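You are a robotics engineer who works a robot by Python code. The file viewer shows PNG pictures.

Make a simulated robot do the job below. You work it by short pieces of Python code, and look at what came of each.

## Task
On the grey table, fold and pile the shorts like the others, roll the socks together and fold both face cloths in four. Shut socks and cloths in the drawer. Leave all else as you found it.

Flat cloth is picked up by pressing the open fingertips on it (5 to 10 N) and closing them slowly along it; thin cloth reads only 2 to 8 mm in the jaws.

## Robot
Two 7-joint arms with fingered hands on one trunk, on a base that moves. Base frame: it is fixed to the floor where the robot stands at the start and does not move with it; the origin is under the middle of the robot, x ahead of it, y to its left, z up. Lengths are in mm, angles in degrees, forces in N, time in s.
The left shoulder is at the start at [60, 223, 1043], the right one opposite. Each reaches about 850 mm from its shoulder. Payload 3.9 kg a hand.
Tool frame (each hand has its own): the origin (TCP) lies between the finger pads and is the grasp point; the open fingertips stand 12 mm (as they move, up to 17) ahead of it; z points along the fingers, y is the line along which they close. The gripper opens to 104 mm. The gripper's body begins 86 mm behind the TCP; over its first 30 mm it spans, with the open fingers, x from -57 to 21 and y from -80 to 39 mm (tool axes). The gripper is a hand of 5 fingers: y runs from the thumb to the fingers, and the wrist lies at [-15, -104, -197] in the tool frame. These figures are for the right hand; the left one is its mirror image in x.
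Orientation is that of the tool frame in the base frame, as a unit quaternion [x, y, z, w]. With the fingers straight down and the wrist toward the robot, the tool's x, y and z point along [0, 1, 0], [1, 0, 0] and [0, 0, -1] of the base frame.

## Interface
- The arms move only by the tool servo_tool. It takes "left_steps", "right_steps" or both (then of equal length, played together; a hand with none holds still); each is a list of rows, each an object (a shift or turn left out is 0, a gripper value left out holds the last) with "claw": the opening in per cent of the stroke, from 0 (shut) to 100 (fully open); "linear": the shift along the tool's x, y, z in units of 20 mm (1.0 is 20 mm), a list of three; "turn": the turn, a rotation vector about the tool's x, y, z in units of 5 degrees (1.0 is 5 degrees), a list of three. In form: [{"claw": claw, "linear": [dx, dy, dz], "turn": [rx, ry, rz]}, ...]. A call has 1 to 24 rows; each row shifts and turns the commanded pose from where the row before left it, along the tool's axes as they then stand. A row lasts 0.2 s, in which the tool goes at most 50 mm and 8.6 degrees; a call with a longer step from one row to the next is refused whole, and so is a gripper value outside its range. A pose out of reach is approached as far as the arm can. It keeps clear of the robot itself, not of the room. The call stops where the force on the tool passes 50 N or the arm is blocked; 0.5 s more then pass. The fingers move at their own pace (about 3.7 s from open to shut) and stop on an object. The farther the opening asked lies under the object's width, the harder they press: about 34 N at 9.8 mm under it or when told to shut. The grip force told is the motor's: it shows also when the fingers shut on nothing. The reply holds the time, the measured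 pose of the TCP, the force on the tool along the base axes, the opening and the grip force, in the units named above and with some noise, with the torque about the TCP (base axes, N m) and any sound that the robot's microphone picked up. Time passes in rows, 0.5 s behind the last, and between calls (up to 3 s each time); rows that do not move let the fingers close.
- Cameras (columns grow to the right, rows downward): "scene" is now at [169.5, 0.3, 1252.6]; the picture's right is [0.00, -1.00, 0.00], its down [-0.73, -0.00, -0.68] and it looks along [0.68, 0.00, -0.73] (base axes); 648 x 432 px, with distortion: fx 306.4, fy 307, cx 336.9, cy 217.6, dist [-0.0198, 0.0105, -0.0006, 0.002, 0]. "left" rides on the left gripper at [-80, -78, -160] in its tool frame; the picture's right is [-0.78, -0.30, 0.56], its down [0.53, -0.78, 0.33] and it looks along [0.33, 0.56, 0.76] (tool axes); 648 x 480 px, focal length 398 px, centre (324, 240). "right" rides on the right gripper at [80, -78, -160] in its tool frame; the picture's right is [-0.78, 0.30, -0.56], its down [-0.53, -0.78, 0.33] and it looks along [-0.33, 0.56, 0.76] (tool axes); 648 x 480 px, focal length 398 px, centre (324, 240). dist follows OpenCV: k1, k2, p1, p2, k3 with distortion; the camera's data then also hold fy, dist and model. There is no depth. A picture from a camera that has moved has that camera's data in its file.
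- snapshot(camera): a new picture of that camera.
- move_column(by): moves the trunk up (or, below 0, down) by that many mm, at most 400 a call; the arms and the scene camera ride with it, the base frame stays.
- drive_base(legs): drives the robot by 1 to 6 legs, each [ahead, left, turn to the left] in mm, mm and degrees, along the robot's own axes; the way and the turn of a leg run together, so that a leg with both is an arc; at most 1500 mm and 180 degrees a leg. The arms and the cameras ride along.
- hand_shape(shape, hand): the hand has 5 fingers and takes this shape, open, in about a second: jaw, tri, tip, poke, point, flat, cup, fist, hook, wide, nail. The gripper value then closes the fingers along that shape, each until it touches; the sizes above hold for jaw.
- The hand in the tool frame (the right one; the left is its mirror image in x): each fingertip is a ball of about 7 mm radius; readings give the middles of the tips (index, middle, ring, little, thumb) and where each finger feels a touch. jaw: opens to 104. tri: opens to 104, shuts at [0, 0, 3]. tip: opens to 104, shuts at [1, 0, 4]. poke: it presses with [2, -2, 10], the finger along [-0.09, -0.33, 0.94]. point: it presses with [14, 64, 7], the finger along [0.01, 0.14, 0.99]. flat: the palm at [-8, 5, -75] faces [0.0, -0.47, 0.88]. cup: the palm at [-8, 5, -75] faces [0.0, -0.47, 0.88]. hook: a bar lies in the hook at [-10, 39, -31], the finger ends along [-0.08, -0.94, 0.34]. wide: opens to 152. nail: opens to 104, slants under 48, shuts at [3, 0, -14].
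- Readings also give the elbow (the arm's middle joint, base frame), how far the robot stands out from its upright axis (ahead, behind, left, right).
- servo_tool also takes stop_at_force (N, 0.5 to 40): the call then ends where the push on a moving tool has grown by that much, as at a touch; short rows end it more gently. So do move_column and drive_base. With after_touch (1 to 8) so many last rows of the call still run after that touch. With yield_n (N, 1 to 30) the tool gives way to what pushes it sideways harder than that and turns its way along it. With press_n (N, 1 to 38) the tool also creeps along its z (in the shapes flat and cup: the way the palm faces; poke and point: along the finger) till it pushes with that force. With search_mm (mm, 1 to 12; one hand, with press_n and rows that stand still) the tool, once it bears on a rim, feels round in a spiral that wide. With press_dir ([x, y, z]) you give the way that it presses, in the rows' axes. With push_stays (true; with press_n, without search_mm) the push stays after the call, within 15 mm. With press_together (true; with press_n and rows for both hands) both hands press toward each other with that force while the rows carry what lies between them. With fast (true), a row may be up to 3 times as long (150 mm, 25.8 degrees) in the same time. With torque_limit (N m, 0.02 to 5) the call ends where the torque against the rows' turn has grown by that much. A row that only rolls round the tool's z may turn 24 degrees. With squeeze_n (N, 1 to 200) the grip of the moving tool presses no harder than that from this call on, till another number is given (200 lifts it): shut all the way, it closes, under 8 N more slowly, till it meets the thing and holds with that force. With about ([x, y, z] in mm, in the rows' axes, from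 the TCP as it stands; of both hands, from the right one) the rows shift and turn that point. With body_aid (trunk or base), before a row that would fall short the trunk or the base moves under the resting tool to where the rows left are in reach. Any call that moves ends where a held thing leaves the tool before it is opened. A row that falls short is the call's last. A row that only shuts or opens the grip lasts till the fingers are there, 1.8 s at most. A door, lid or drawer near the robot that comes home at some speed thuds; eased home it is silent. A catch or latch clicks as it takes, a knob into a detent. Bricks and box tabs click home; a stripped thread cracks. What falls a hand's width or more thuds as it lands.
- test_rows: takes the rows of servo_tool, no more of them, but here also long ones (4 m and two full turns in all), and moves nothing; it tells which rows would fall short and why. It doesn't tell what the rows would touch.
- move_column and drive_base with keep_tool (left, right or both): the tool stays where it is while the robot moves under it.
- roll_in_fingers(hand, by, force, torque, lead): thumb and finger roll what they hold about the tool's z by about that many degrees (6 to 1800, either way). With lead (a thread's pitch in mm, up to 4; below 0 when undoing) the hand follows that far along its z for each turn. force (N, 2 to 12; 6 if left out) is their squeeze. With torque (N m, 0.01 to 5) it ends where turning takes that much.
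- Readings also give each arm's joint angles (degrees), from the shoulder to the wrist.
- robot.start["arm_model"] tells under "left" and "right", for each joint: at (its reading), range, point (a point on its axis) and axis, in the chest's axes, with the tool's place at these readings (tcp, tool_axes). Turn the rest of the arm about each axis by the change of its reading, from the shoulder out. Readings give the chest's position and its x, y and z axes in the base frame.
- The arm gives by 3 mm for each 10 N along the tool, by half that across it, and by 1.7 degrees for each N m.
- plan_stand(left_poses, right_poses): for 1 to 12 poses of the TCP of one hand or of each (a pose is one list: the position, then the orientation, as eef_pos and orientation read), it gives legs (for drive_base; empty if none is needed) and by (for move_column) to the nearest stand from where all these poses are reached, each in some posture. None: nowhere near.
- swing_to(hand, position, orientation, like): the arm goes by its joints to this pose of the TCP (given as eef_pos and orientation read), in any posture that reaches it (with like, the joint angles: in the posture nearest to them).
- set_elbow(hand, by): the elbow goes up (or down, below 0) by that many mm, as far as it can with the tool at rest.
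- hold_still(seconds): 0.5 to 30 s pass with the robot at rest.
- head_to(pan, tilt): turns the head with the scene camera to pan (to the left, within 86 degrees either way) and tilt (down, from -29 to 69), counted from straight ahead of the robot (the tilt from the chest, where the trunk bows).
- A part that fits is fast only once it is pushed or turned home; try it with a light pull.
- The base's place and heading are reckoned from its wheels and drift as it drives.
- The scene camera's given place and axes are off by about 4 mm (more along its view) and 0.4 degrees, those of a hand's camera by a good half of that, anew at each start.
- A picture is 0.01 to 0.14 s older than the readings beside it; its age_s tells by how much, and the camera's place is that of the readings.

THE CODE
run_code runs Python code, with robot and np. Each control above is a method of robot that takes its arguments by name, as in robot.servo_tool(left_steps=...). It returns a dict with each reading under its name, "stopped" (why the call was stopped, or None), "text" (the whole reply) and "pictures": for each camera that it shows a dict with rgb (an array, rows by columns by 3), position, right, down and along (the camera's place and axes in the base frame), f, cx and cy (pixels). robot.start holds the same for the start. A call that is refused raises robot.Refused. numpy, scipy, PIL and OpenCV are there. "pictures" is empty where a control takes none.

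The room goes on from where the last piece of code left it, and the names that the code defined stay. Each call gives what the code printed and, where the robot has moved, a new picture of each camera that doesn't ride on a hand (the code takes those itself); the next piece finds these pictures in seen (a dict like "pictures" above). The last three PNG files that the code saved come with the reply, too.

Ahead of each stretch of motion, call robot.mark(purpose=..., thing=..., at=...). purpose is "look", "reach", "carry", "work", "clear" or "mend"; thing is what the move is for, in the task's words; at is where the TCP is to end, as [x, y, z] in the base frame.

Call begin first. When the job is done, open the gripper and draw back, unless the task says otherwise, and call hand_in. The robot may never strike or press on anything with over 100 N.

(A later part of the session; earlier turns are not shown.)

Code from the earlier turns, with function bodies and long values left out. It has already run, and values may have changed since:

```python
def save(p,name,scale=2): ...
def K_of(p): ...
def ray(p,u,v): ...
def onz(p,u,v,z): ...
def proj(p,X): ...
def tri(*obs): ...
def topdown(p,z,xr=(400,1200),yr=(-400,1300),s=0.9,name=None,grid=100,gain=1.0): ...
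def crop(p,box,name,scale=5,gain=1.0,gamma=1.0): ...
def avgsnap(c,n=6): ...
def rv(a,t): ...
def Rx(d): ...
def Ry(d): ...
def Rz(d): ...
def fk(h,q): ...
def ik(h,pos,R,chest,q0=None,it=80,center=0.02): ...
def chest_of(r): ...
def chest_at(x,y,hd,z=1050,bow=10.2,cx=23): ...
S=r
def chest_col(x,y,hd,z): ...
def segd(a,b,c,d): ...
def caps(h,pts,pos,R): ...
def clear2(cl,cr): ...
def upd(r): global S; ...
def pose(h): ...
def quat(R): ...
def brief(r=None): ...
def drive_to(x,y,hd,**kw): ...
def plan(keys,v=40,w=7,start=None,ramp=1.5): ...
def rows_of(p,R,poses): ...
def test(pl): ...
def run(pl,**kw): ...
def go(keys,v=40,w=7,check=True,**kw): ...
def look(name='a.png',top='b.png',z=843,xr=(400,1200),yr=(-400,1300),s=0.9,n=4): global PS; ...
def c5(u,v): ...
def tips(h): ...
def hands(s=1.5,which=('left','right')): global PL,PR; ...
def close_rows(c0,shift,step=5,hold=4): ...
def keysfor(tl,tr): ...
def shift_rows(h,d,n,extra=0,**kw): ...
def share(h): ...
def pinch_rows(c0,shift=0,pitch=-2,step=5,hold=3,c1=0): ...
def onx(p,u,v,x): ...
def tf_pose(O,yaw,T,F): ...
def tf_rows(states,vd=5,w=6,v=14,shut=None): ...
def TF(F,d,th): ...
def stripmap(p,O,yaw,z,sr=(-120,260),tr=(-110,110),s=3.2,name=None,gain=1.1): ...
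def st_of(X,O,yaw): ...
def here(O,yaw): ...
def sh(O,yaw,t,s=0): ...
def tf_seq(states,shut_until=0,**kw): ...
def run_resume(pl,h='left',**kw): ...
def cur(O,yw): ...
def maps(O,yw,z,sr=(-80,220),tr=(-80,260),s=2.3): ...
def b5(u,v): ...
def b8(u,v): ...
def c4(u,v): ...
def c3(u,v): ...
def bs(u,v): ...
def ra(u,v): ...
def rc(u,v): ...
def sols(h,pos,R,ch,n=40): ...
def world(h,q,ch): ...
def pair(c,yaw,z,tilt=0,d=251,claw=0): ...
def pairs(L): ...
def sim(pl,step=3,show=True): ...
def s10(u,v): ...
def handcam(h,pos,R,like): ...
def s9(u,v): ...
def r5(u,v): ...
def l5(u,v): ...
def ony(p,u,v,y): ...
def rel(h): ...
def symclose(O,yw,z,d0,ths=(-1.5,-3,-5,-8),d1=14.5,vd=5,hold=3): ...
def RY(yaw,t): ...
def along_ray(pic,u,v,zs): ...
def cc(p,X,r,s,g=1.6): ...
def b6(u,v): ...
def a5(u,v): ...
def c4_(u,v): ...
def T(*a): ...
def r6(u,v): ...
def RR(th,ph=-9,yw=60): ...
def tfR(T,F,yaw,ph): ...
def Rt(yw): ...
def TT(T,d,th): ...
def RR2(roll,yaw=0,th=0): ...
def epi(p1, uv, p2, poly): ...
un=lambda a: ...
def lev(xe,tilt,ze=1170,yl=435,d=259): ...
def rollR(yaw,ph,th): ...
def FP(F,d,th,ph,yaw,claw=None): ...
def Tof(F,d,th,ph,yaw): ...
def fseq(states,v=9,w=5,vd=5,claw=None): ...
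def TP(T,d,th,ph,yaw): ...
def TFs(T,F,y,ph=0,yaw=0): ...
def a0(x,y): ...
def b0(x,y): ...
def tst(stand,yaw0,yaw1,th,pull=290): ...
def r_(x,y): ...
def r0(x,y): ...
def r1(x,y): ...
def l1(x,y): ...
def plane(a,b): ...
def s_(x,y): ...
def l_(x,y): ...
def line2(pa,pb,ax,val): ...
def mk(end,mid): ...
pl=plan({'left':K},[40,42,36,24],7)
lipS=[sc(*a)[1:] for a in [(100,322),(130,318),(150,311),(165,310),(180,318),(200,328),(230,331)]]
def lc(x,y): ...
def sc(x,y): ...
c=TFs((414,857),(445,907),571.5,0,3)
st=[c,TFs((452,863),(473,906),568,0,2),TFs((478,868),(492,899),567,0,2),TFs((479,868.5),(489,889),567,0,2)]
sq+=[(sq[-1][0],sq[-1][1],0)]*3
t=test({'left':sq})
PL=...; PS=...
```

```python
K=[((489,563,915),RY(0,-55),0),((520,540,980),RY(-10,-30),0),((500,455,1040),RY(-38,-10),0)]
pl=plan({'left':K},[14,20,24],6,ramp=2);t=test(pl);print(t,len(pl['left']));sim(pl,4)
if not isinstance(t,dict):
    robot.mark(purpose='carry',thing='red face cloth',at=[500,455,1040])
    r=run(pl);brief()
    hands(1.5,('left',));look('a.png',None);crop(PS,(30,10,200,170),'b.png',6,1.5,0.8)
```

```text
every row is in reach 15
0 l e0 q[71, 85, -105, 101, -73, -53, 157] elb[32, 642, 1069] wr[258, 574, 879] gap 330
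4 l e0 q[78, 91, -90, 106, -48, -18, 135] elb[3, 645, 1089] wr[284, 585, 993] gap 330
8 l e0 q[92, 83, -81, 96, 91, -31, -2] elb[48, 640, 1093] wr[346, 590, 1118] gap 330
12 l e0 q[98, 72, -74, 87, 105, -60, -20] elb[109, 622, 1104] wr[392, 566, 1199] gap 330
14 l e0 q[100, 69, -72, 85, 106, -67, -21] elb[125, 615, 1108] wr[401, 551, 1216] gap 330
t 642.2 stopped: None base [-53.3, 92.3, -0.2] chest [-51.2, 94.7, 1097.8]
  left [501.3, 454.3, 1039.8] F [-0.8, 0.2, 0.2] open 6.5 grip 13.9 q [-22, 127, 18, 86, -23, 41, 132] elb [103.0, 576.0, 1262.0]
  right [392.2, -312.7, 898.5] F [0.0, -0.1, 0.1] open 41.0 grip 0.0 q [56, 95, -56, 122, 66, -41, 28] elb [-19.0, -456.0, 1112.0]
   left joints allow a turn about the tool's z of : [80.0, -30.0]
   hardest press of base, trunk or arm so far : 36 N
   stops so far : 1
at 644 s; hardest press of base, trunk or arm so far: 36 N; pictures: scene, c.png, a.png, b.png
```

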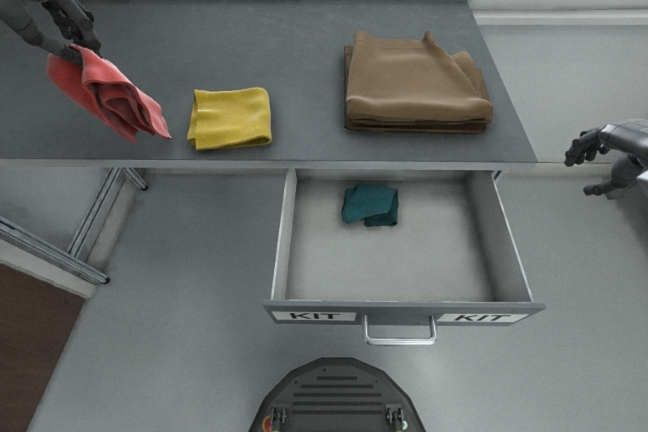

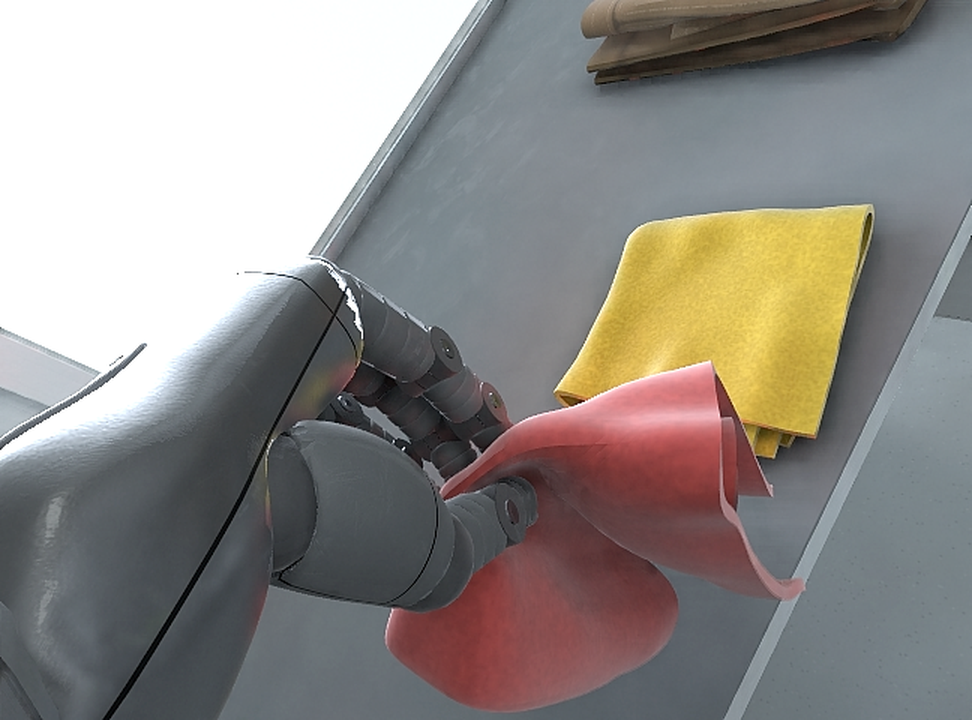

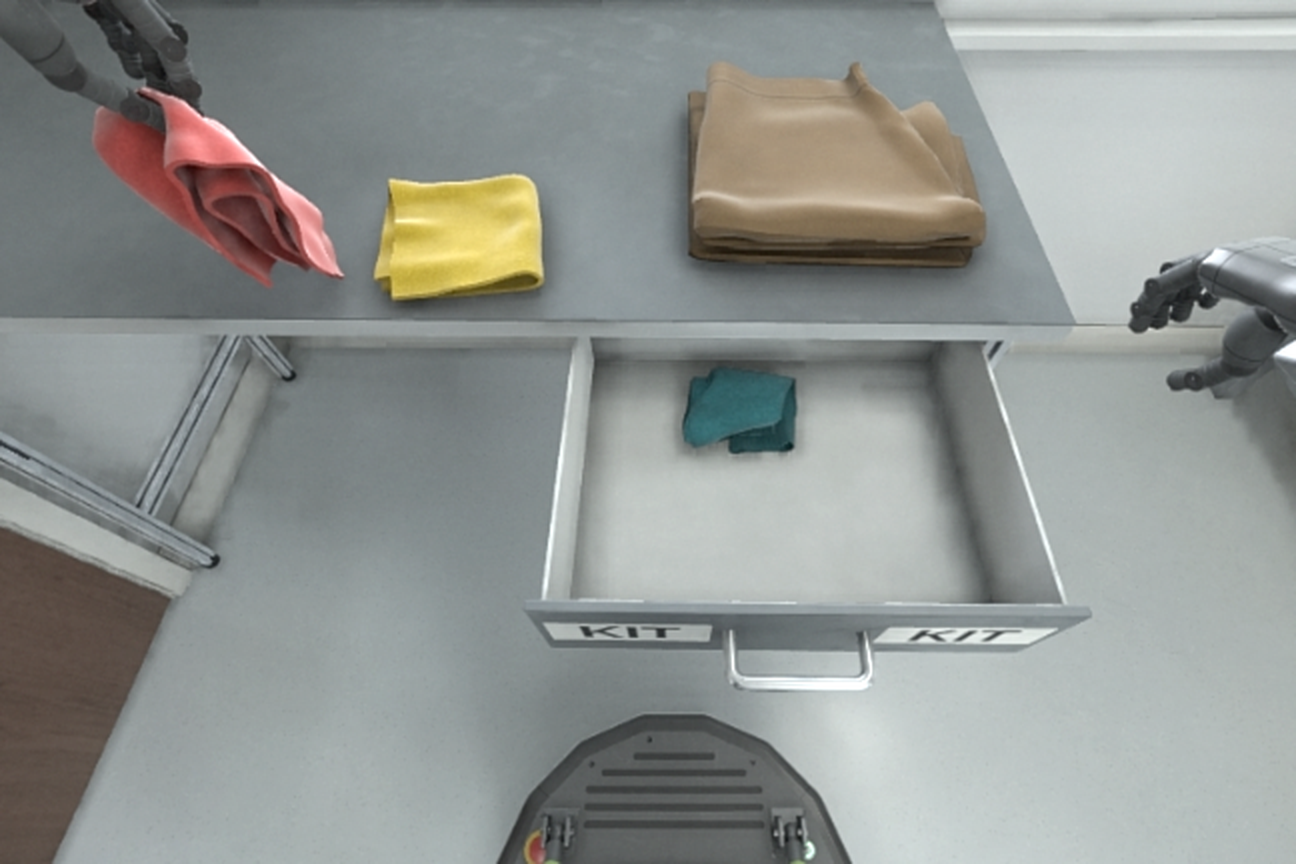

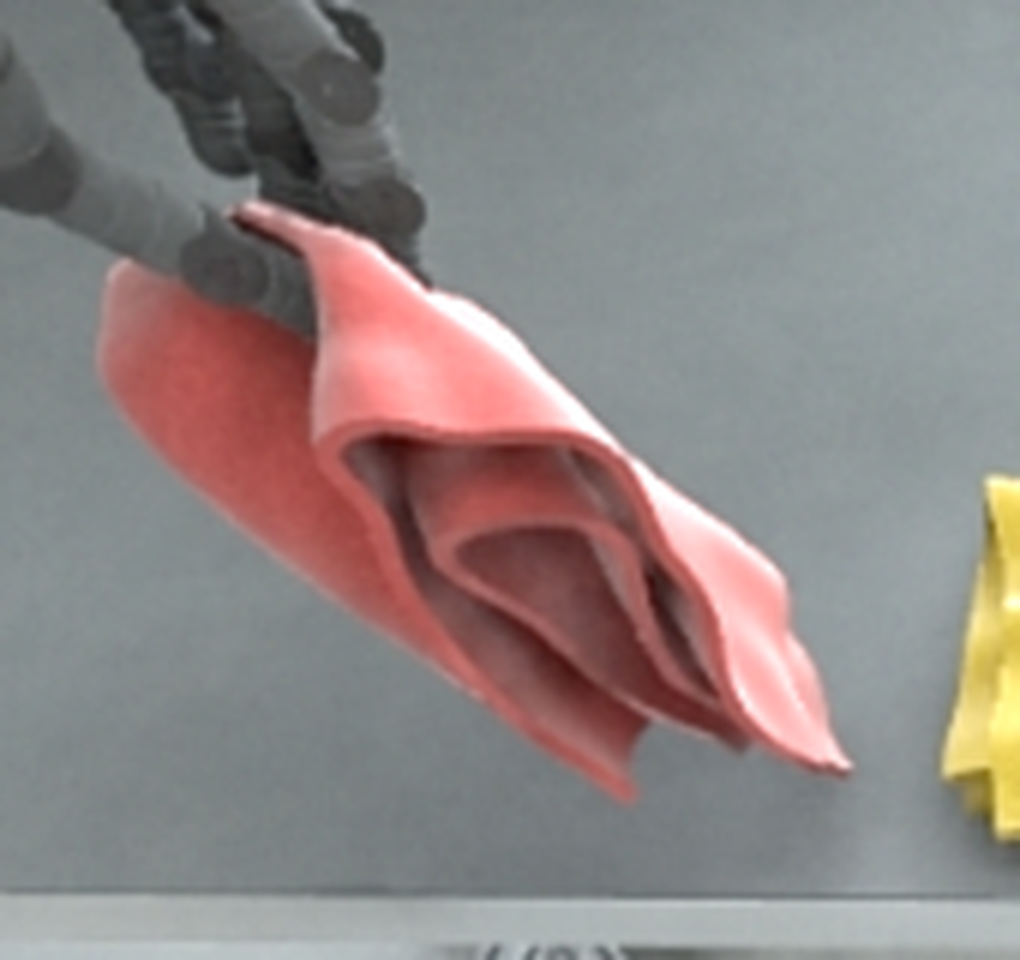

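```python
K1=[((425,345,1030),RY(-62,-5),0),((335,215,1000),RY(-85,0),0),((312,162,950),RY(-90,4),0),((310,158,888),RY(-90,8),0)]
K2=[((308,135,858),RY(-90,14),0),((306,85,815),RY(-90,24),0),((305,40,768),RY(-90,35),0),((305,10,742),RY(-90,43),0)]
p1=plan({'left':K1},[26,26,22,18],6,ramp=2);p2=plan({'left':K2},16,5,start={'left':K1[-1][:2]})
pl={'left':p1['left']+p2['left']};print(test(pl),len(p1['left']),len(p2['left']));sim(pl,3)
```

```text
{'left hand would fall short': 'row 16, 17, 18, 19, 20, 21, 22, 23, 24 (row 16: joint 1, 2 at its end (1 is at the shoulder); short by 5.0 mm and 1.0 degrees; another posture of the arm reaches the last pose; with body_aid the robot looks for a place from which the rows are in reach)'} 21 15
0 l e0 q[-22, 127, 18, 86, -22, 42, 131] elb[103, 574, 1263] wr[401, 547, 1216] gap 330
3 l e0 q[-20, 128, 20, 94, -22, 45, 127] elb[99, 569, 1272] wr[389, 502, 1218] gap 330
6 l e0 q[-20, 131, 24, 102, -21, 46, 124] elb[104, 560, 1282] wr[377, 445, 1217] gap 330
9 l e0 q[-21, 134, 28, 111, -21, 44, 123] elb[113, 545, 1295] wr[355, 383, 1210] gap 330
12 l e0 q[-26, 140, 36, 117, -22, 41, 123] elb[141, 517, 1304] wr[339, 315, 1196] gap 330
15 l e0 q[-37, 144, 47, 120, -38, 36, 138] elb[187, 498, 1282] wr[327, 258, 1162] gap 328
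18 l e0 q[-48, 145, 52, 121, -56, 35, 151] elb[222, 492, 1244] wr[325, 238, 1114] gap 318
21 l e0 q[-55, 145, 56, 120, -66, 38, 159] elb[237, 491, 1218] wr[325, 228, 1095] gap 315
24 l e51 q[-64, 145, 65, 118, -79, 47, 170] elb[254, 489, 1179] wr[331, 212, 1081] gap 315
27 l e130 q[-64, 145, 64, 115, -81, 49, 170] elb[254, 489, 1179] wr[347, 218, 1080] gap 330
30 l e207 q[-64, 145, 63, 112, -83, 51, 170] elb[254, 489, 1179] wr[361, 223, 1078] gap 330
33 l e286 q[-64, 145, 63, 110, -85, 55, 170] elb[254, 489, 1178] wr[372, 228, 1078] gap 330
35 l e322 q[-64, 145, 63, 109, -86, 58, 170] elb[254, 489, 1178] wr[377, 230, 1079] gap 330
at 644 s; hardest press of base, trunk or arm so far: 36 N; pictures: scene
```

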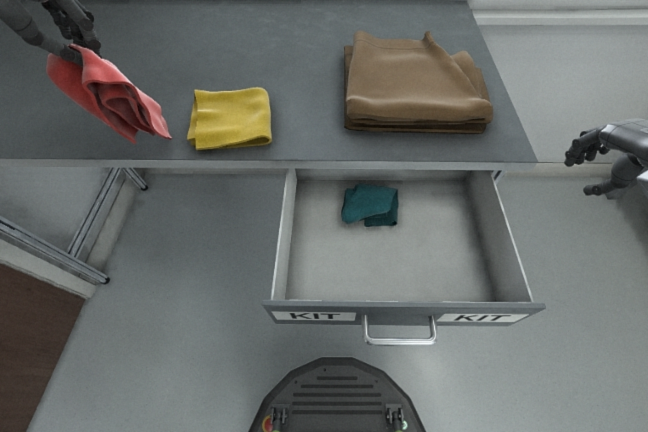

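```python
ch=chest_of(S);q0=np.array(S['left_joint angles'])
def swsim(q1,h='left',n=8):
    q0=np.array(S[h+'_joint angles'])
    for f in np.linspace(0,1,n+1)[1:]:
        p,R,pts=world(h,q0+(q1-q0)*f,ch);print('   ',p.round().astype(int).tolist(),'z',R[:,2].round(2).tolist(),'y',R[:,1].round(2).tolist(),'elb',pts[3].round().astype(int).tolist())
for tgt,Rt_ in [((330,200,1030),RY(-88,2)),((400,330,1045),RY(-60,-5))]:
    for qi in ([100,45,-80,120,100,-65,-50],[100,45,-80,120,-80,65,130]):
        q,e,pts=ik('left',tgt,Rt_,ch,np.array(qi,float),center=0.0);print(tgt,q.round(),round(e),pts[3].round());swsim(q)
```

```text
(330, 200, 1030) [107.  50. -77. 113. 118. -74. -21.] 0 [ 209.  555. 1140.]
    [513, 513, 1109] z [0.51, -0.21, -0.83] y [0.72, -0.42, 0.55] elb [41, 607, 1238]
    [514, 577, 1141] z [0.75, -0.17, -0.64] y [0.62, -0.16, 0.77] elb [3, 630, 1193]
    [517, 614, 1124] z [0.81, -0.1, -0.58] y [0.59, 0.07, 0.81] elb [-6, 642, 1138]
    [530, 587, 1077] z [0.75, -0.13, -0.65] y [0.67, 0.18, 0.72] elb [15, 644, 1089]
    [538, 489, 1036] z [0.57, -0.26, -0.78] y [0.81, 0.06, 0.58] elb [59, 636, 1060]
    [509, 357, 1022] z [0.32, -0.34, -0.89] y [0.85, -0.32, 0.43] elb [115, 617, 1057]
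    [431, 248, 1025] z [0.09, -0.23, -0.97] y [0.58, -0.78, 0.24] elb [170, 590, 1085]
    [330, 200, 1030] z [-0.0, 0.03, -1.0] y [0.03, -1.0, -0.03] elb [209, 555, 1140]
(330, 200, 1030) [107.  50. -77. 113. -62.  74. 159.] 0 [ 209.  555. 1140.]
    [452, 512, 1047] z [0.15, -0.17, -0.97] y [0.83, -0.51, 0.22] elb [41, 607, 1238]
    [414, 527, 1030] z [0.14, -0.28, -0.95] y [0.85, -0.47, 0.26] elb [3, 630, 1193]
    [394, 501, 1007] z [0.1, -0.39, -0.91] y [0.82, -0.48, 0.3] elb [-6, 642, 1138]
    [388, 445, 994] z [0.03, -0.48, -0.88] y [0.75, -0.57, 0.34] elb [15, 644, 1090]
    [384, 371, 996] z [-0.05, -0.49, -0.87] y [0.62, -0.7, 0.35] elb [59, 636, 1060]
    [372, 297, 1008] z [-0.12, -0.4, -0.91] y [0.43, -0.85, 0.32] elb [115, 617, 1057]
    [351, 237, 1021] z [-0.11, -0.22, -0.97] y [0.21, -0.96, 0.19] elb [170, 590, 1085]
    [330, 200, 1030] z [-0.0, 0.03, -1.0] y [0.03, -1.0, -0.03] elb [209, 555, 1140]
(400, 330, 1045) [106.  68. -75. 106. 114. -71. -19.] 0 [ 128.  613. 1121.]
    [516, 513, 1118] z [0.51, -0.18, -0.84] y [0.72, -0.44, 0.54] elb [44, 601, 1249]
    [514, 586, 1165] z [0.75, -0.1, -0.65] y [0.62, -0.22, 0.75] elb [2, 621, 1217]
    [506, 648, 1164] z [0.82, 0.02, -0.57] y [0.57, 0.01, 0.82] elb [-18, 636, 1174]
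    [505, 663, 1122] z [0.77, 0.06, -0.64] y [0.62, 0.18, 0.76] elb [-15, 643, 1131]
    [512, 615, 1070] z [0.63, -0.03, -0.77] y [0.77, 0.18, 0.62] elb [9, 645, 1098]
    [507, 518, 1037] z [0.43, -0.15, -0.89] y [0.9, -0.05, 0.44] elb [47, 640, 1083]
    [470, 410, 1032] z [0.2, -0.18, -0.96] y [0.84, -0.47, 0.27] elb [90, 629, 1091]
    [400, 330, 1045] z [0.04, -0.08, -1.0] y [0.5, -0.86, 0.09] elb [128, 613, 1121]
(400, 330, 1045) [106.  68. -75. 106. -66.  71. 161.] 0 [ 128.  613. 1121.]
    [457, 517, 1057] z [0.16, -0.12, -0.98] y [0.84, -0.51, 0.2] elb [44, 601, 1249]
    [419, 548, 1051] z [0.16, -0.18, -0.97] y [0.86, -0.45, 0.23] elb [2, 621, 1217]
    [396, 548, 1032] z [0.15, -0.26, -0.95] y [0.87, -0.43, 0.25] elb [-18, 636, 1174]
    [389, 521, 1015] z [0.12, -0.34, -0.93] y [0.84, -0.46, 0.27] elb [-15, 643, 1131]
    [392, 475, 1006] z [0.07, -0.37, -0.93] y [0.79, -0.55, 0.28] elb [9, 645, 1098]
    [398, 422, 1011] z [0.02, -0.35, -0.94] y [0.7, -0.66, 0.26] elb [47, 640, 1083]
    [401, 370, 1025] z [0.01, -0.24, -0.97] y [0.6, -0.78, 0.2] elb [90, 629, 1091]
    [400, 330, 1045] z [0.04, -0.08, -1.0] y [0.5, -0.86, 0.09] elb [128, 613, 1121]
at 644 s; hardest press of base, trunk or arm so far: 36 N; pictures: none, as the robot has not moved
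```

```python
def simq(q,seq,h='left',step=4,center=0.003):
    ch=chest_of(S);q=np.array(q,float)
    for i,s in enumerate(seq):
        q,e,pts=ik(h,s[0],s[1],ch,q,center=center)
        if i%step==0 or i==len(seq)-1: print('  ',i,s[0].round().astype(int).tolist(),f'e{e:.0f}',q.round().astype(int).tolist(),'elb',pts[3].round().astype(int).tolist(),'wr',pts[5].round().astype(int).tolist())
    return q
st0=(np.array([330,200,1030.]),RY(-88,2))
pa=plan({'left':K1[2:]+K2},[22,18,16,16,16,16],5,start={'left':st0})['left']
for qi in ([107,50,-77,113,118,-74,-21],[107,50,-77,113,-62,74,159],[95,48,-65,113,-70,80,150]): print(qi);simq(qi,pa)
```

```text
[107, 50, -77, 113, 118, -74, -21]
   0 [328, 196, 1024] e0 [106, 50, -77, 114, 117, -73, -21] elb [212, 554, 1137] wr [340, 294, 1225]
   4 [312, 162, 950] e0 [99, 46, -81, 120, 106, -67, -16] elb [232, 536, 1107] wr [327, 252, 1154]
   8 [310, 156, 883] e0 [93, 42, -86, 120, 95, -65, -13] elb [245, 521, 1080] wr [325, 229, 1094]
   12 [307, 114, 839] e0 [92, 28, -91, 115, 86, -70, -3] elb [286, 452, 1069] wr [322, 151, 1059]
   16 [306, 69, 798] e0 [90, 13, -96, 104, 82, -75, 2] elb [310, 370, 1055] wr [321, 69, 1022]
   20 [305, 26, 755] e0 [87, -3, -101, 87, 81, -81, 2] elb [308, 280, 1034] wr [320, -17, 974]
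   22 [305, 10, 742] e0 [85, -9, -102, 79, 80, -84, 0] elb [301, 247, 1025] wr [320, -48, 958]
[107, 50, -77, 113, -62, 74, 159]
   0 [328, 196, 1024] e0 [108, 50, -79, 114, -62, 72, 159] elb [210, 554, 1142] wr [340, 294, 1225]
   4 [312, 162, 950] e0 [106, 46, -89, 120, -71, 62, 162] elb [227, 538, 1133] wr [327, 253, 1154]
   8 [310, 156, 883] e0 [102, 42, -97, 120, -81, 58, 166] elb [245, 520, 1119] wr [325, 229, 1094]
   12 [307, 114, 839] e0 [126, 16, -130, 115, -68, 33, 169] elb [272, 389, 1241] wr [322, 151, 1059]
   16 [306, 69, 798] e0 [127, -6, -137, 104, -56, 31, 169] elb [274, 266, 1247] wr [321, 69, 1022]
   20 [305, 26, 755] e3 [119, -21, -138, 87, -52, 43, 170] elb [271, 186, 1196] wr [323, -15, 975]
   22 [305, 10, 742] e18 [112, -21, -135, 78, -57, 52, 170] elb [281, 185, 1159] wr [335, -38, 961]
[95, 48, -65, 113, -70, 80, 150]
   0 [328, 196, 1024] e0 [98, 48, -67, 114, -67, 79, 162] elb [221, 548, 1110] wr [340, 294, 1225]
   4 [312, 162, 950] e0 [97, 45, -79, 120, -75, 68, 164] elb [233, 536, 1100] wr [327, 253, 1154]
   8 [310, 156, 883] e0 [94, 42, -88, 120, -85, 64, 167] elb [245, 521, 1086] wr [325, 229, 1094]
   12 [307, 114, 839] e0 [126, 16, -130, 115, -68, 33, 169] elb [272, 389, 1241] wr [322, 151, 1059]
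   16 [306, 69, 798] e0 [127, -6, -137, 104, -56, 31, 169] elb [274, 266, 1247] wr [321, 69, 1022]
   20 [305, 26, 755] e3 [119, -21, -138, 87, -52, 43, 170] elb [271, 186, 1196] wr [323, -15, 975]
   22 [305, 10, 742] e18 [112, -21, -135, 78, -57, 52, 170] elb [281, 185, 1159] wr [335, -38, 961]
at 644 s; hardest press of base, trunk or arm so far: 36 N; pictures: none, as the robot has not moved
```

```python
res=[]
for tgt in [(330,200,1040),(360,260,1045),(400,300,1050),(440,330,1055),(380,200,1050),(420,220,1060),(450,400,1050)]:
  for yw in (-90,-70,-50,-30):
    for th in (0,-15):
      for qi in ([60,50,-40,115,80,-85,-10],[80,50,-55,115,95,-80,-15],[107,50,-77,113,118,-74,-21]):
        q,e,pts=ik('left',tgt,RY(yw,th),ch,np.array(qi,float),center=0.0)
        if e>2 or q[3]>135: continue
        W=[world('left',q0+(q-q0)*f,ch) for f in np.linspace(0,1,13)];Pp=np.array([w[0] for w in W])
        Ln=np.linalg.norm(np.diff(Pp,axis=0),axis=1).sum();tilt=max(np.degrees(np.arccos(-w[1][2,2])) for w in W)
        rest=np.linalg.norm(np.array(tgt)-[312,162,1000])
        res.append((round(Ln+rest),round(Ln),round(tilt),round(Pp[:,2].min()),round(Pp[:,2].max()),round(Pp[:,1].max()),tgt,yw,th,q.round().astype(int).tolist(),round(pts[3][2])))
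for r_ in sorted([x for x in res if x[3]>1020])[:14]: print(r_)
```

```text
code242:9: RuntimeWarning: invalid value encountered in arccos
  Ln=np.linalg.norm(np.diff(Pp,axis=0),axis=1).sum();tilt=max(np.degrees(np.arccos(-w[1][2,2])) for w in W)
(639, 547, 59, 1041, 1134, 544, (380, 200, 1050), -30, -15, [116, 56, -85, 132, 72, -64, 55], 1163)
(648, 555, 58, 1041, 1139, 548, (380, 200, 1050), -30, -15, [89, 50, -54, 132, 67, -82, 48], 1078)
(651, 533, 56, 1041, 1161, 548, (360, 260, 1045), -50, -15, [79, 66, -44, 127, 93, -67, 11], 1064)
(654, 536, 55, 1041, 1157, 560, (360, 260, 1045), -50, -15, [107, 72, -77, 127, 99, -54, 10], 1121)
(658, 600, 56, 1040, 1146, 555, (330, 200, 1040), -70, -15, [103, 64, -75, 125, 111, -54, -7], 1119)
(661, 569, 57, 1041, 1140, 555, (380, 200, 1050), -50, -15, [110, 60, -81, 125, 91, -54, 22], 1140)
(667, 609, 56, 1040, 1148, 554, (330, 200, 1040), -70, -15, [79, 57, -45, 125, 102, -68, -2], 1049)
(672, 501, 56, 1041, 1164, 562, (400, 300, 1050), -30, -15, [82, 67, -47, 127, 79, -71, 29], 1072)
(674, 503, 56, 1041, 1157, 573, (400, 300, 1050), -30, -15, [111, 72, -81, 127, 83, -59, 31], 1127)
(675, 557, 57, 1041, 1162, 554, (360, 260, 1045), -50, -15, [65, 56, -25, 127, 88, -79, 11], 1010)
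(676, 583, 59, 1041, 1136, 560, (380, 200, 1050), -30, -15, [76, 41, -38, 132, 63, -94, 42], 1021)
(679, 586, 57, 1041, 1145, 560, (380, 200, 1050), -50, -15, [84, 53, -50, 125, 84, -70, 21], 1063)
(687, 629, 61, 1040, 1147, 555, (330, 200, 1040), -30, 0, [122, 51, -86, 131, 88, -74, 54], 1191)
(695, 558, 58, 1041, 1137, 567, (420, 220, 1060), -30, -15, [115, 57, -85, 123, 75, -62, 45], 1158)
at 644 s; hardest press of base, trunk or arm so far: 36 N; pictures: none, as the robot has not moved
```

```python
robot.mark(purpose='carry',thing='red face cloth: to the drawer',at=[360,260,1045])
r=upd(robot.swing_to(hand='left',position=[360,260,1045],orientation=quat(RY(-50,-15)),like=[107,72,-77,127,99,-54,10]));brief()
hands(1.5,('left',));look('a.png',None)
K1=[((322,185,1005),RY(-76,-3),0),((311,160,945),RY(-90,5),0),((310,158,888),RY(-90,8),0)]
p1=plan({'left':K1},[22,20,18],6,ramp=2);p2=plan({'left':K2},16,5,start={'left':K1[-1][:2]})
pl={'left':p1['left']+p2['left']};print(test(pl),len(p1['left']),len(p2['left']));sim(pl,3)
```

```text
Traceback (most recent call last):
  File "code243", line 2, in <module>
    r=upd(robot.swing_to(hand='left',position=[360,260,1045],orientation=quat(RY(-50,-15)),like=[107,72,-77,127,99,-54,10]));brief()
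          ~~~~~~~~~~~~~~^^^^^^^^^^^^^^^^^^^^^^^^^^^^^^^^^^^^^^^^^^^^^^^^^^^^^^^^^^^^^^^^^^^^^^^^^^^^^^^^^^^^^^^^^^^^^^^^^^^
Refused: it found no way there; nothing moved
at 644 s; hardest press of base, trunk or arm so far: 36 N; pictures: scene
```

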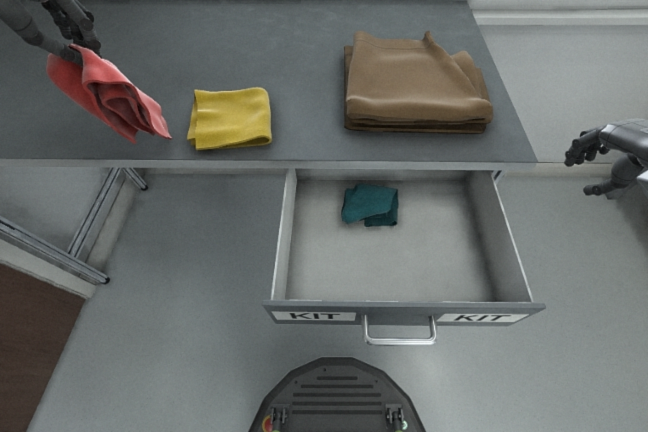

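```python
p0_=pose('left')[0];res=[]
for tgt in [(360,260,1045),(400,300,1050),(440,330,1055),(420,220,1060),(450,400,1050),(460,280,1070),(430,330,1090),(400,250,1090)]:
  for yw in (-70,-50,-30):
    for th in (0,-15,-30):
      for qi in ([60,50,-40,115,80,-85,-10],[107,50,-77,113,118,-74,-21]):
        q,e,pts=ik('left',tgt,RY(yw,th),ch,np.array(qi,float),center=0.0)
        if e>2 or q[3]>132: continue
        W=[world('left',q0+(q-q0)*f,ch) for f in np.linspace(0,1,13)];Pp=np.array([w[0] for w in W]);a=np.array(tgt)-p0_
        tt=np.clip((Pp-p0_)@a/(a@a),0,1);dev=np.linalg.norm(Pp-p0_-tt[:,None]*a,axis=1).max()
        dev2=np.linalg.norm(Pp-p0_-np.linspace(0,1,13)[:,None]*a,axis=1).max()
        Ln=np.linalg.norm(np.diff(Pp,axis=0),axis=1).sum();tilt=max(np.degrees(np.arccos(np.clip(-w[1][2,2],-1,1))) for w in W)
        res.append((round(dev2),round(dev),round(Ln),round(tilt),round(Pp[:,2].min()),tgt,yw,th,q.round().astype(int).tolist(),round(pts[3][2])))
for r_ in sorted([x for x in res if x[4]>1025])[:12]: print(r_)
print([x for x in res if x[5]==(360,260,1045) and x[6]==-50 and x[7]==-15])
```

```text
(178, 158, 407, 56, 1041, (450, 400, 1050), -30, -30, [40, 75, -10, 116, 87, -50, 2], 1032)
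(185, 140, 412, 57, 1041, (440, 330, 1055), -30, -30, [50, 65, -17, 125, 72, -60, 18], 1004)
(190, 148, 414, 54, 1041, (440, 330, 1055), -30, -30, [101, 80, -79, 125, 76, -39, 26], 1104)
(199, 168, 447, 60, 1041, (430, 330, 1090), -30, -30, [57, 64, -17, 124, 75, -65, 19], 1016)
(200, 142, 449, 56, 1041, (460, 280, 1070), -30, -30, [105, 70, -80, 123, 68, -44, 37], 1116)
(202, 170, 442, 57, 1041, (430, 330, 1090), -30, -30, [106, 80, -76, 124, 81, -44, 24], 1111)
(205, 143, 475, 56, 1041, (400, 300, 1050), -50, -30, [46, 65, -13, 122, 95, -58, -6], 997)
(207, 188, 457, 55, 1041, (450, 400, 1050), -30, -30, [98, 86, -77, 116, 95, -36, 2], 1100)
(214, 129, 495, 57, 1041, (420, 220, 1060), -50, -30, [101, 67, -78, 123, 89, -36, 12], 1109)
(215, 156, 488, 55, 1041, (400, 300, 1050), -50, -30, [96, 81, -74, 122, 110, -37, -13], 1099)
(217, 152, 482, 59, 1041, (460, 280, 1070), -30, -30, [62, 53, -25, 123, 63, -69, 23], 993)
(220, 158, 503, 58, 1041, (400, 250, 1090), -50, -30, [103, 73, -74, 123, 100, -41, 5], 1113)
[(237, 157, 557, 57, 1041, (360, 260, 1045), -50, -15, [65, 56, -25, 127, 88, -79, 11], 1010), (228, 156, 536, 55, 1041, (360, 260, 1045), -50, -15, [107, 72, -77, 127, 99, -54, 10], 1121)]
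at 644 s; hardest press of base, trunk or arm so far: 36 N; pictures: none, as the robot has not moved
```

```python
done=False
for tgt,yw,th,like in [((440,330,1055),-30,-30,[101,80,-79,125,76,-39,26]),((440,330,1055),-30,-30,[50,65,-17,125,72,-60,18]),((450,400,1050),-30,-30,[40,75,-10,116,87,-50,2])]:
    try:
        robot.mark(purpose='carry',thing='red face cloth: to the drawer',at=list(tgt))
        r=upd(robot.swing_to(hand='left',position=list(tgt),orientation=quat(RY(yw,th)),like=like));done=True;break
    except robot.Refused as e: print(tgt,e)
brief()
if done:
    hands(1.5,('left',));look('a.png',None)
```

```text
(440, 330, 1055) it found no way there; nothing moved
(440, 330, 1055) it found no way there; nothing moved
(450, 400, 1050) it found no way there; nothing moved
t 642.2 stopped: None base [-53.3, 92.3, -0.2] chest [-51.2, 94.7, 1097.8]
  left [501.3, 454.3, 1039.8] F [-0.8, 0.2, 0.2] open 6.5 grip 13.9 q [-22, 127, 18, 86, -23, 41, 132] elb [103.0, 576.0, 1262.0]
  right [392.2, -312.7, 898.5] F [0.0, -0.1, 0.1] open 41.0 grip 0.0 q [56, 95, -56, 122, 66, -41, 28] elb [-19.0, -456.0, 1112.0]
   left joints allow a turn about the tool's z of : [80.0, -30.0]
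   hardest press of base, trunk or arm so far : 36 N
   stops so far : 1
at 644 s; hardest press of base, trunk or arm so far: 36 N; pictures: scene
```

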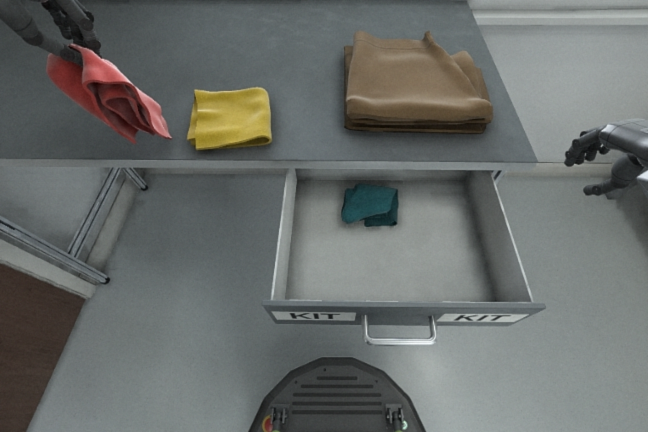

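```python
robot.mark(purpose='carry',thing='red face cloth: to the drawer',at=[470,440,1100])
try:
    r=upd(robot.swing_to(hand='left',position=[470,440,1100],orientation=quat(RY(-30,-22)),like=S['left_joint angles']));print('near swing accepted')
except robot.Refused as e:
    print('near swing:',e);r=go({'left':[((470,440,1100),RY(-30,-22),0)]},20,5)
brief();hands(1.5,('left',))
```

```text
near swing accepted
t 645.0 stopped: None base [-53.3, 92.3, -0.2] chest [-51.7, 94.7, 1098.3]
  left [470.4, 440.1, 1100.0] F [-1.1, 0.0, 1.0] open 6.5 grip 14.4 q [0, 129, 0, 101, -8, 27, 128] elb [33.0, 571.0, 1298.0]
  right [392.0, -312.7, 898.5] F [-0.1, 0.0, -0.1] open 41.0 grip 0.0 q [56, 95, -56, 122, 66, -41, 28] elb [-19.0, -456.0, 1112.0]
   hardest press of base, trunk or arm so far : 36 N
   stops so far : 1
at 646 s; hardest press of base, trunk or arm so far: 36 N; pictures: scene, c.png
```

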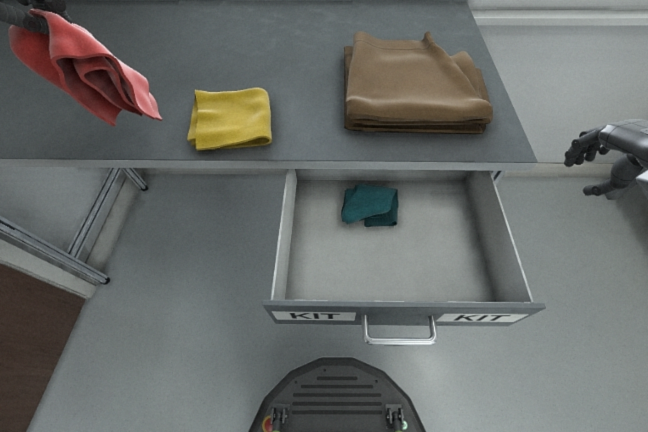

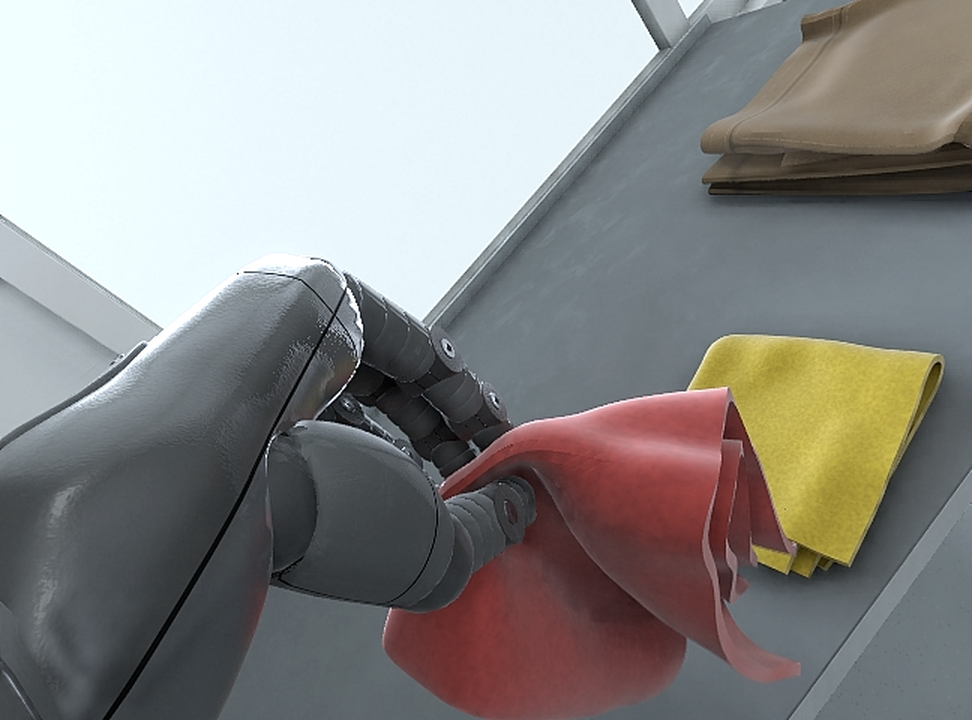

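```python
ch=chest_of(S);q0=np.array(S['left_joint angles']);p0_=pose('left')[0];res=[]
for tgt in [(360,260,1045),(400,300,1050),(440,330,1055),(420,220,1060),(450,400,1050),(460,280,1070),(430,330,1090),(400,250,1090),(420,180,1020),(450,300,1020)]:
  for yw in (-60,-40,-20,0):
    for th in (-10,-25,-40):
      for qi in ([60,50,-40,115,60,-70,20],[100,60,-77,113,60,-50,40]):
        q,e,pts=ik('left',tgt,RY(yw,th),ch,np.array(qi,float),center=0.0)
        if e>2 or q[3]>136 or q[5]>-15: continue
        W=[world('left',q0+(q-q0)*f,ch) for f in np.linspace(0,1,13)];Pp=np.array([w[0] for w in W]);a=np.array(tgt)-p0_
        dev2=np.linalg.norm(Pp-p0_-np.linspace(0,1,13)[:,None]*a,axis=1).max()
        Ln=np.linalg.norm(np.diff(Pp,axis=0),axis=1).sum();tilt=max(np.degrees(np.arccos(np.clip(-w[1][2,2],-1,1))) for w in W)
        res.append((round(dev2),round(Ln),round(tilt),round(Pp[:,2].min()),tgt,yw,th,q.round().astype(int).tolist(),round(pts[3][2])))
res=sorted([x for x in res if x[3]>1015])
for r_ in res[:25]: print(r_)
```

```text
(54, 119, 47, 1050, (450, 400, 1050), -20, -40, [27, 92, -14, 126, 54, -23, 43], 1109)
(80, 175, 53, 1050, (450, 400, 1050), 0, -40, [41, 75, -20, 135, 30, -62, 58], 1028)
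(86, 209, 50, 1050, (400, 300, 1050), -40, -40, [35, 81, -15, 132, 81, -29, 12], 1052)
(90, 200, 52, 1055, (440, 330, 1055), -20, -40, [43, 71, -19, 134, 47, -49, 42], 1016)
(97, 233, 51, 1020, (450, 300, 1020), -20, -40, [42, 63, -25, 134, 36, -52, 44], 980)
(103, 225, 55, 1090, (430, 330, 1090), -20, -40, [50, 71, -18, 134, 53, -55, 40], 1026)
(116, 258, 51, 1050, (450, 400, 1050), 0, -40, [91, 84, -76, 135, 27, -56, 72], 1095)
(120, 273, 51, 1055, (440, 330, 1055), -20, -40, [91, 82, -74, 134, 40, -38, 58], 1094)
(120, 274, 52, 1055, (440, 330, 1055), -40, -40, [40, 75, -17, 121, 92, -35, -4], 1029)
(121, 283, 51, 1020, (450, 300, 1020), -40, -40, [41, 69, -23, 123, 79, -33, 3], 1001)
(123, 268, 50, 1050, (450, 400, 1050), -20, -40, [91, 91, -76, 126, 56, -25, 40], 1098)
(123, 301, 51, 1050, (450, 400, 1050), -40, -40, [28, 83, -10, 111, 121, -31, -33], 1063)
(123, 303, 49, 1020, (450, 300, 1020), -20, -40, [86, 76, -76, 134, 26, -42, 68], 1081)
(127, 280, 54, 1090, (430, 330, 1090), -20, -40, [97, 83, -72, 134, 50, -42, 53], 1101)
(127, 297, 56, 1090, (400, 250, 1090), -40, -40, [54, 63, -21, 134, 70, -51, 23], 1004)
(128, 289, 54, 1090, (430, 330, 1090), -40, -40, [45, 74, -15, 122, 93, -41, 0], 1034)
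(129, 293, 56, 1070, (460, 280, 1070), -20, -40, [56, 56, -28, 132, 41, -63, 41], 986)
(130, 302, 51, 1050, (400, 300, 1050), -40, -40, [92, 87, -77, 132, 81, -20, 15], 1096)
(131, 325, 50, 1042, (360, 260, 1045), -60, -40, [36, 73, -14, 128, 113, -38, -24], 1017)
(136, 324, 54, 1060, (420, 220, 1060), -40, -40, [54, 56, -27, 132, 59, -52, 25], 977)
(138, 329, 55, 1090, (400, 250, 1090), -40, -40, [97, 78, -73, 134, 68, -31, 35], 1102)
(139, 327, 54, 1070, (460, 280, 1070), -20, -40, [94, 71, -74, 132, 37, -48, 63], 1095)
(139, 348, 53, 1060, (420, 220, 1060), -40, -40, [92, 71, -74, 132, 52, -32, 46], 1091)
(141, 365, 52, 1019, (420, 180, 1020), -40, -40, [50, 49, -33, 134, 45, -53, 30], 945)
(143, 393, 51, 1020, (420, 180, 1020), -40, -40, [85, 63, -75, 134, 33, -36, 58], 1068)
at 646 s; hardest press of base, trunk or arm so far: 36 N; pictures: none, as the robot has not moved
```

```python
done=False
for x in [res[2],res[0]]:
    tgt,yw,th,like=x[4:8]
    try:
        robot.mark(purpose='carry',thing='red face cloth: to the drawer',at=list(tgt))
        r=upd(robot.swing_to(hand='left',position=list(tgt),orientation=quat(RY(yw,th)),like=like));done=True;break
    except robot.Refused as e: print(tgt,e)
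brief()
if done:
    hands(1.5,('left',));look('a.png',None)
```

```text
(400, 300, 1050) it found no way there; nothing moved
t 649.2 stopped: None base [-53.3, 92.3, -0.2] chest [-51.9, 94.7, 1098.0]
  left [449.7, 399.8, 1049.9] F [-1.1, 0.4, 1.2] open 6.5 grip 14.4 q [27, 93, -14, 126, 54, -23, 44] elb [5.0, 645.0, 1112.0]
  right [391.7, -312.7, 898.8] F [-0.1, 0.0, -0.3] open 41.0 grip 0.1 q [56, 95, -56, 122, 66, -41, 28] elb [-19.0, -456.0, 1112.0]
   hardest press of base, trunk or arm so far : 36 N
   stops so far : 1
at 650 s; hardest press of base, trunk or arm so far: 36 N; pictures: scene, c.png, a.png
```

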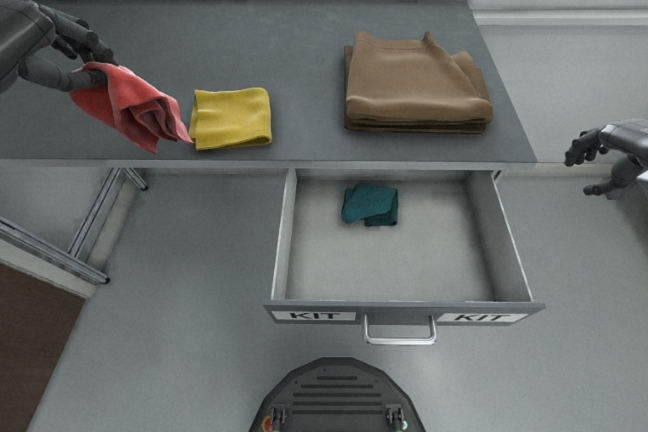

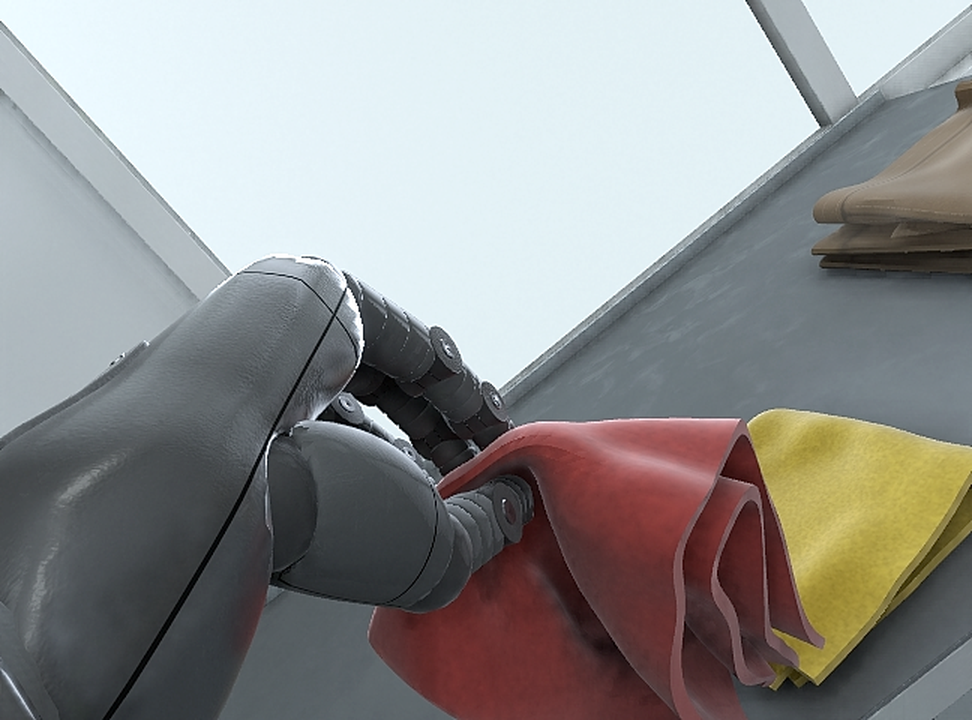

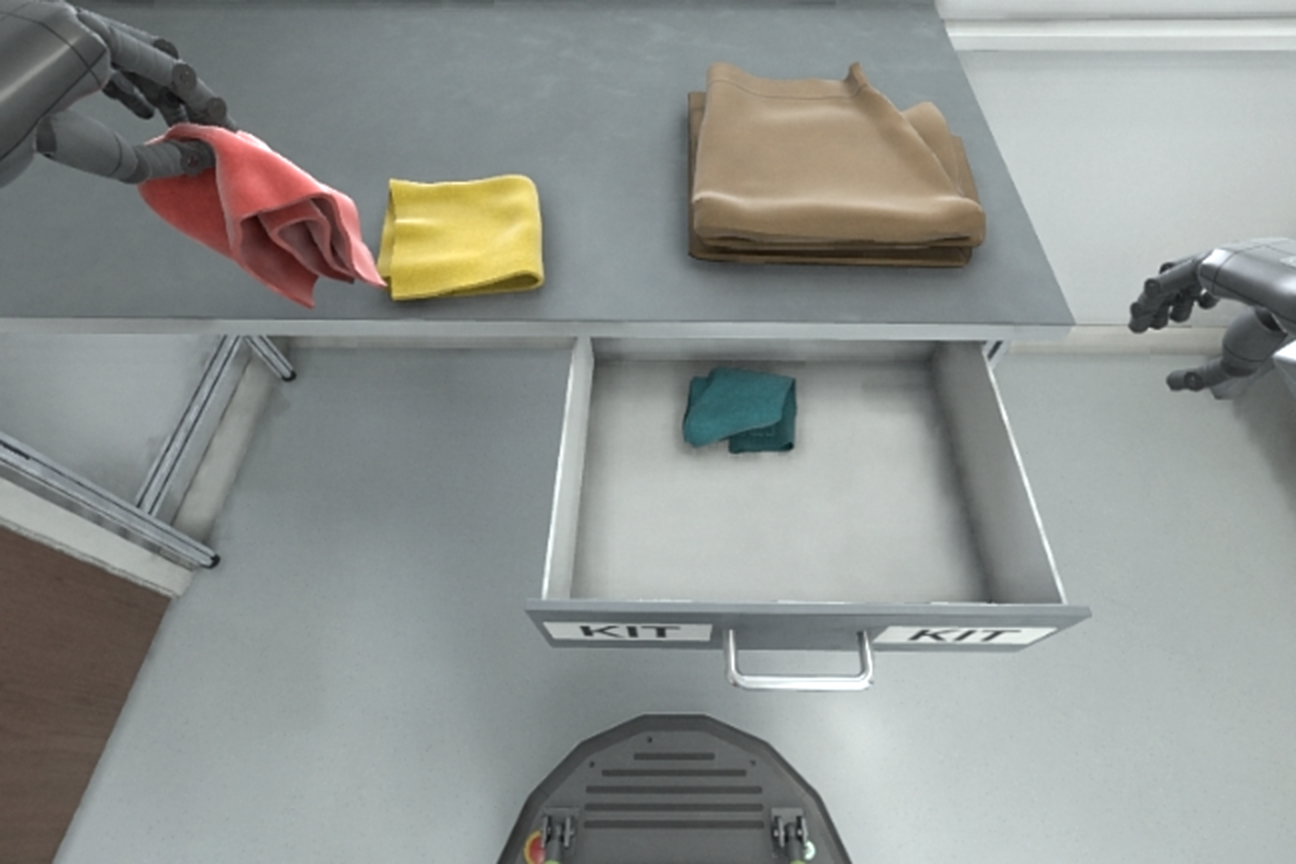

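```python
K1=[((405,290,1042),RY(-45,-26),0),((335,175,1010),RY(-76,-6),0),((312,142,955),RY(-90,4),0),((310,152,892),RY(-90,8),0)]
K2=[((308,132,860),RY(-90,14),0),((306,84,816),RY(-90,24),0),((305,40,768),RY(-90,35),0),((305,10,742),RY(-90,43),0)]
p1=plan({'left':K1},[26,26,20,16],6,ramp=2);p2=plan({'left':K2},16,5,start={'left':K1[-1][:2]})
pl={'left':p1['left']+p2['left']};t=test(pl);print(t,len(p1['left']),len(p2['left']));sim(pl,4)
if not isinstance(t,dict):
    robot.mark(purpose='carry',thing='red face cloth: into the drawer',at=[305,10,742])
    r=run({'left':p1['left']});brief();hands(1.5,('left',));look('a.png',None)
```

```text
every row is in reach 21 15
0 l e0 q[26, 90, -11, 126, 59, -26, 37] elb[9, 645, 1097] wr[261, 481, 1137] gap 330
4 l e0 q[50, 69, -20, 125, 84, -54, 7] elb[88, 620, 1018] wr[281, 440, 1168] gap 330
8 l e0 q[67, 54, -33, 124, 91, -73, 1] elb[173, 575, 1012] wr[302, 368, 1191] gap 330
12 l e0 q[77, 41, -47, 120, 95, -83, -4] elb[235, 521, 1024] wr[320, 283, 1191] gap 330
16 l e0 q[78, 36, -59, 119, 93, -83, -10] elb[252, 495, 1019] wr[326, 229, 1143] gap 303
20 l e0 q[77, 39, -65, 120, 88, -79, -12] elb[243, 506, 1012] wr[325, 228, 1102] gap 312
24 l e0 q[79, 30, -75, 116, 81, -81, -6] elb[270, 462, 1012] wr[323, 169, 1069] gap 281
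28 l e0 q[82, 16, -85, 106, 77, -83, -1] elb[297, 389, 1015] wr[321, 88, 1033] gap 240
32 l e0 q[82, 2, -94, 92, 76, -85, 1] elb[305, 308, 1012] wr[320, 6, 986] gap 170
35 l e0 q[81, -8, -98, 79, 76, -87, -1] elb[297, 250, 1008] wr[320, -48, 958] gap 128
t 654.7 stopped: None base [-53.3, 92.3, -0.2] chest [-51.1, 93.4, 1097.9]
  left [309.8, 151.6, 892.6] F [-0.6, -0.6, -0.5] open 6.1 grip 14.6 q [69, 35, -56, 121, 85, -87, -13] elb [240.0, 492.0, 975.0]
  right [392.3, -313.5, 898.0] F [0.1, -0.1, -0.3] open 41.0 grip 0.0 q [56, 95, -56, 122, 66, -41, 28] elb [-19.0, -456.0, 1112.0]
   left joints allow a turn about the tool's z of : [180.0, -160.0]
   hardest press of base, trunk or arm so far : 36 N
   stops so far : 1
at 655 s; hardest press of base, trunk or arm so far: 36 N; pictures: scene, c.png, a.png
```

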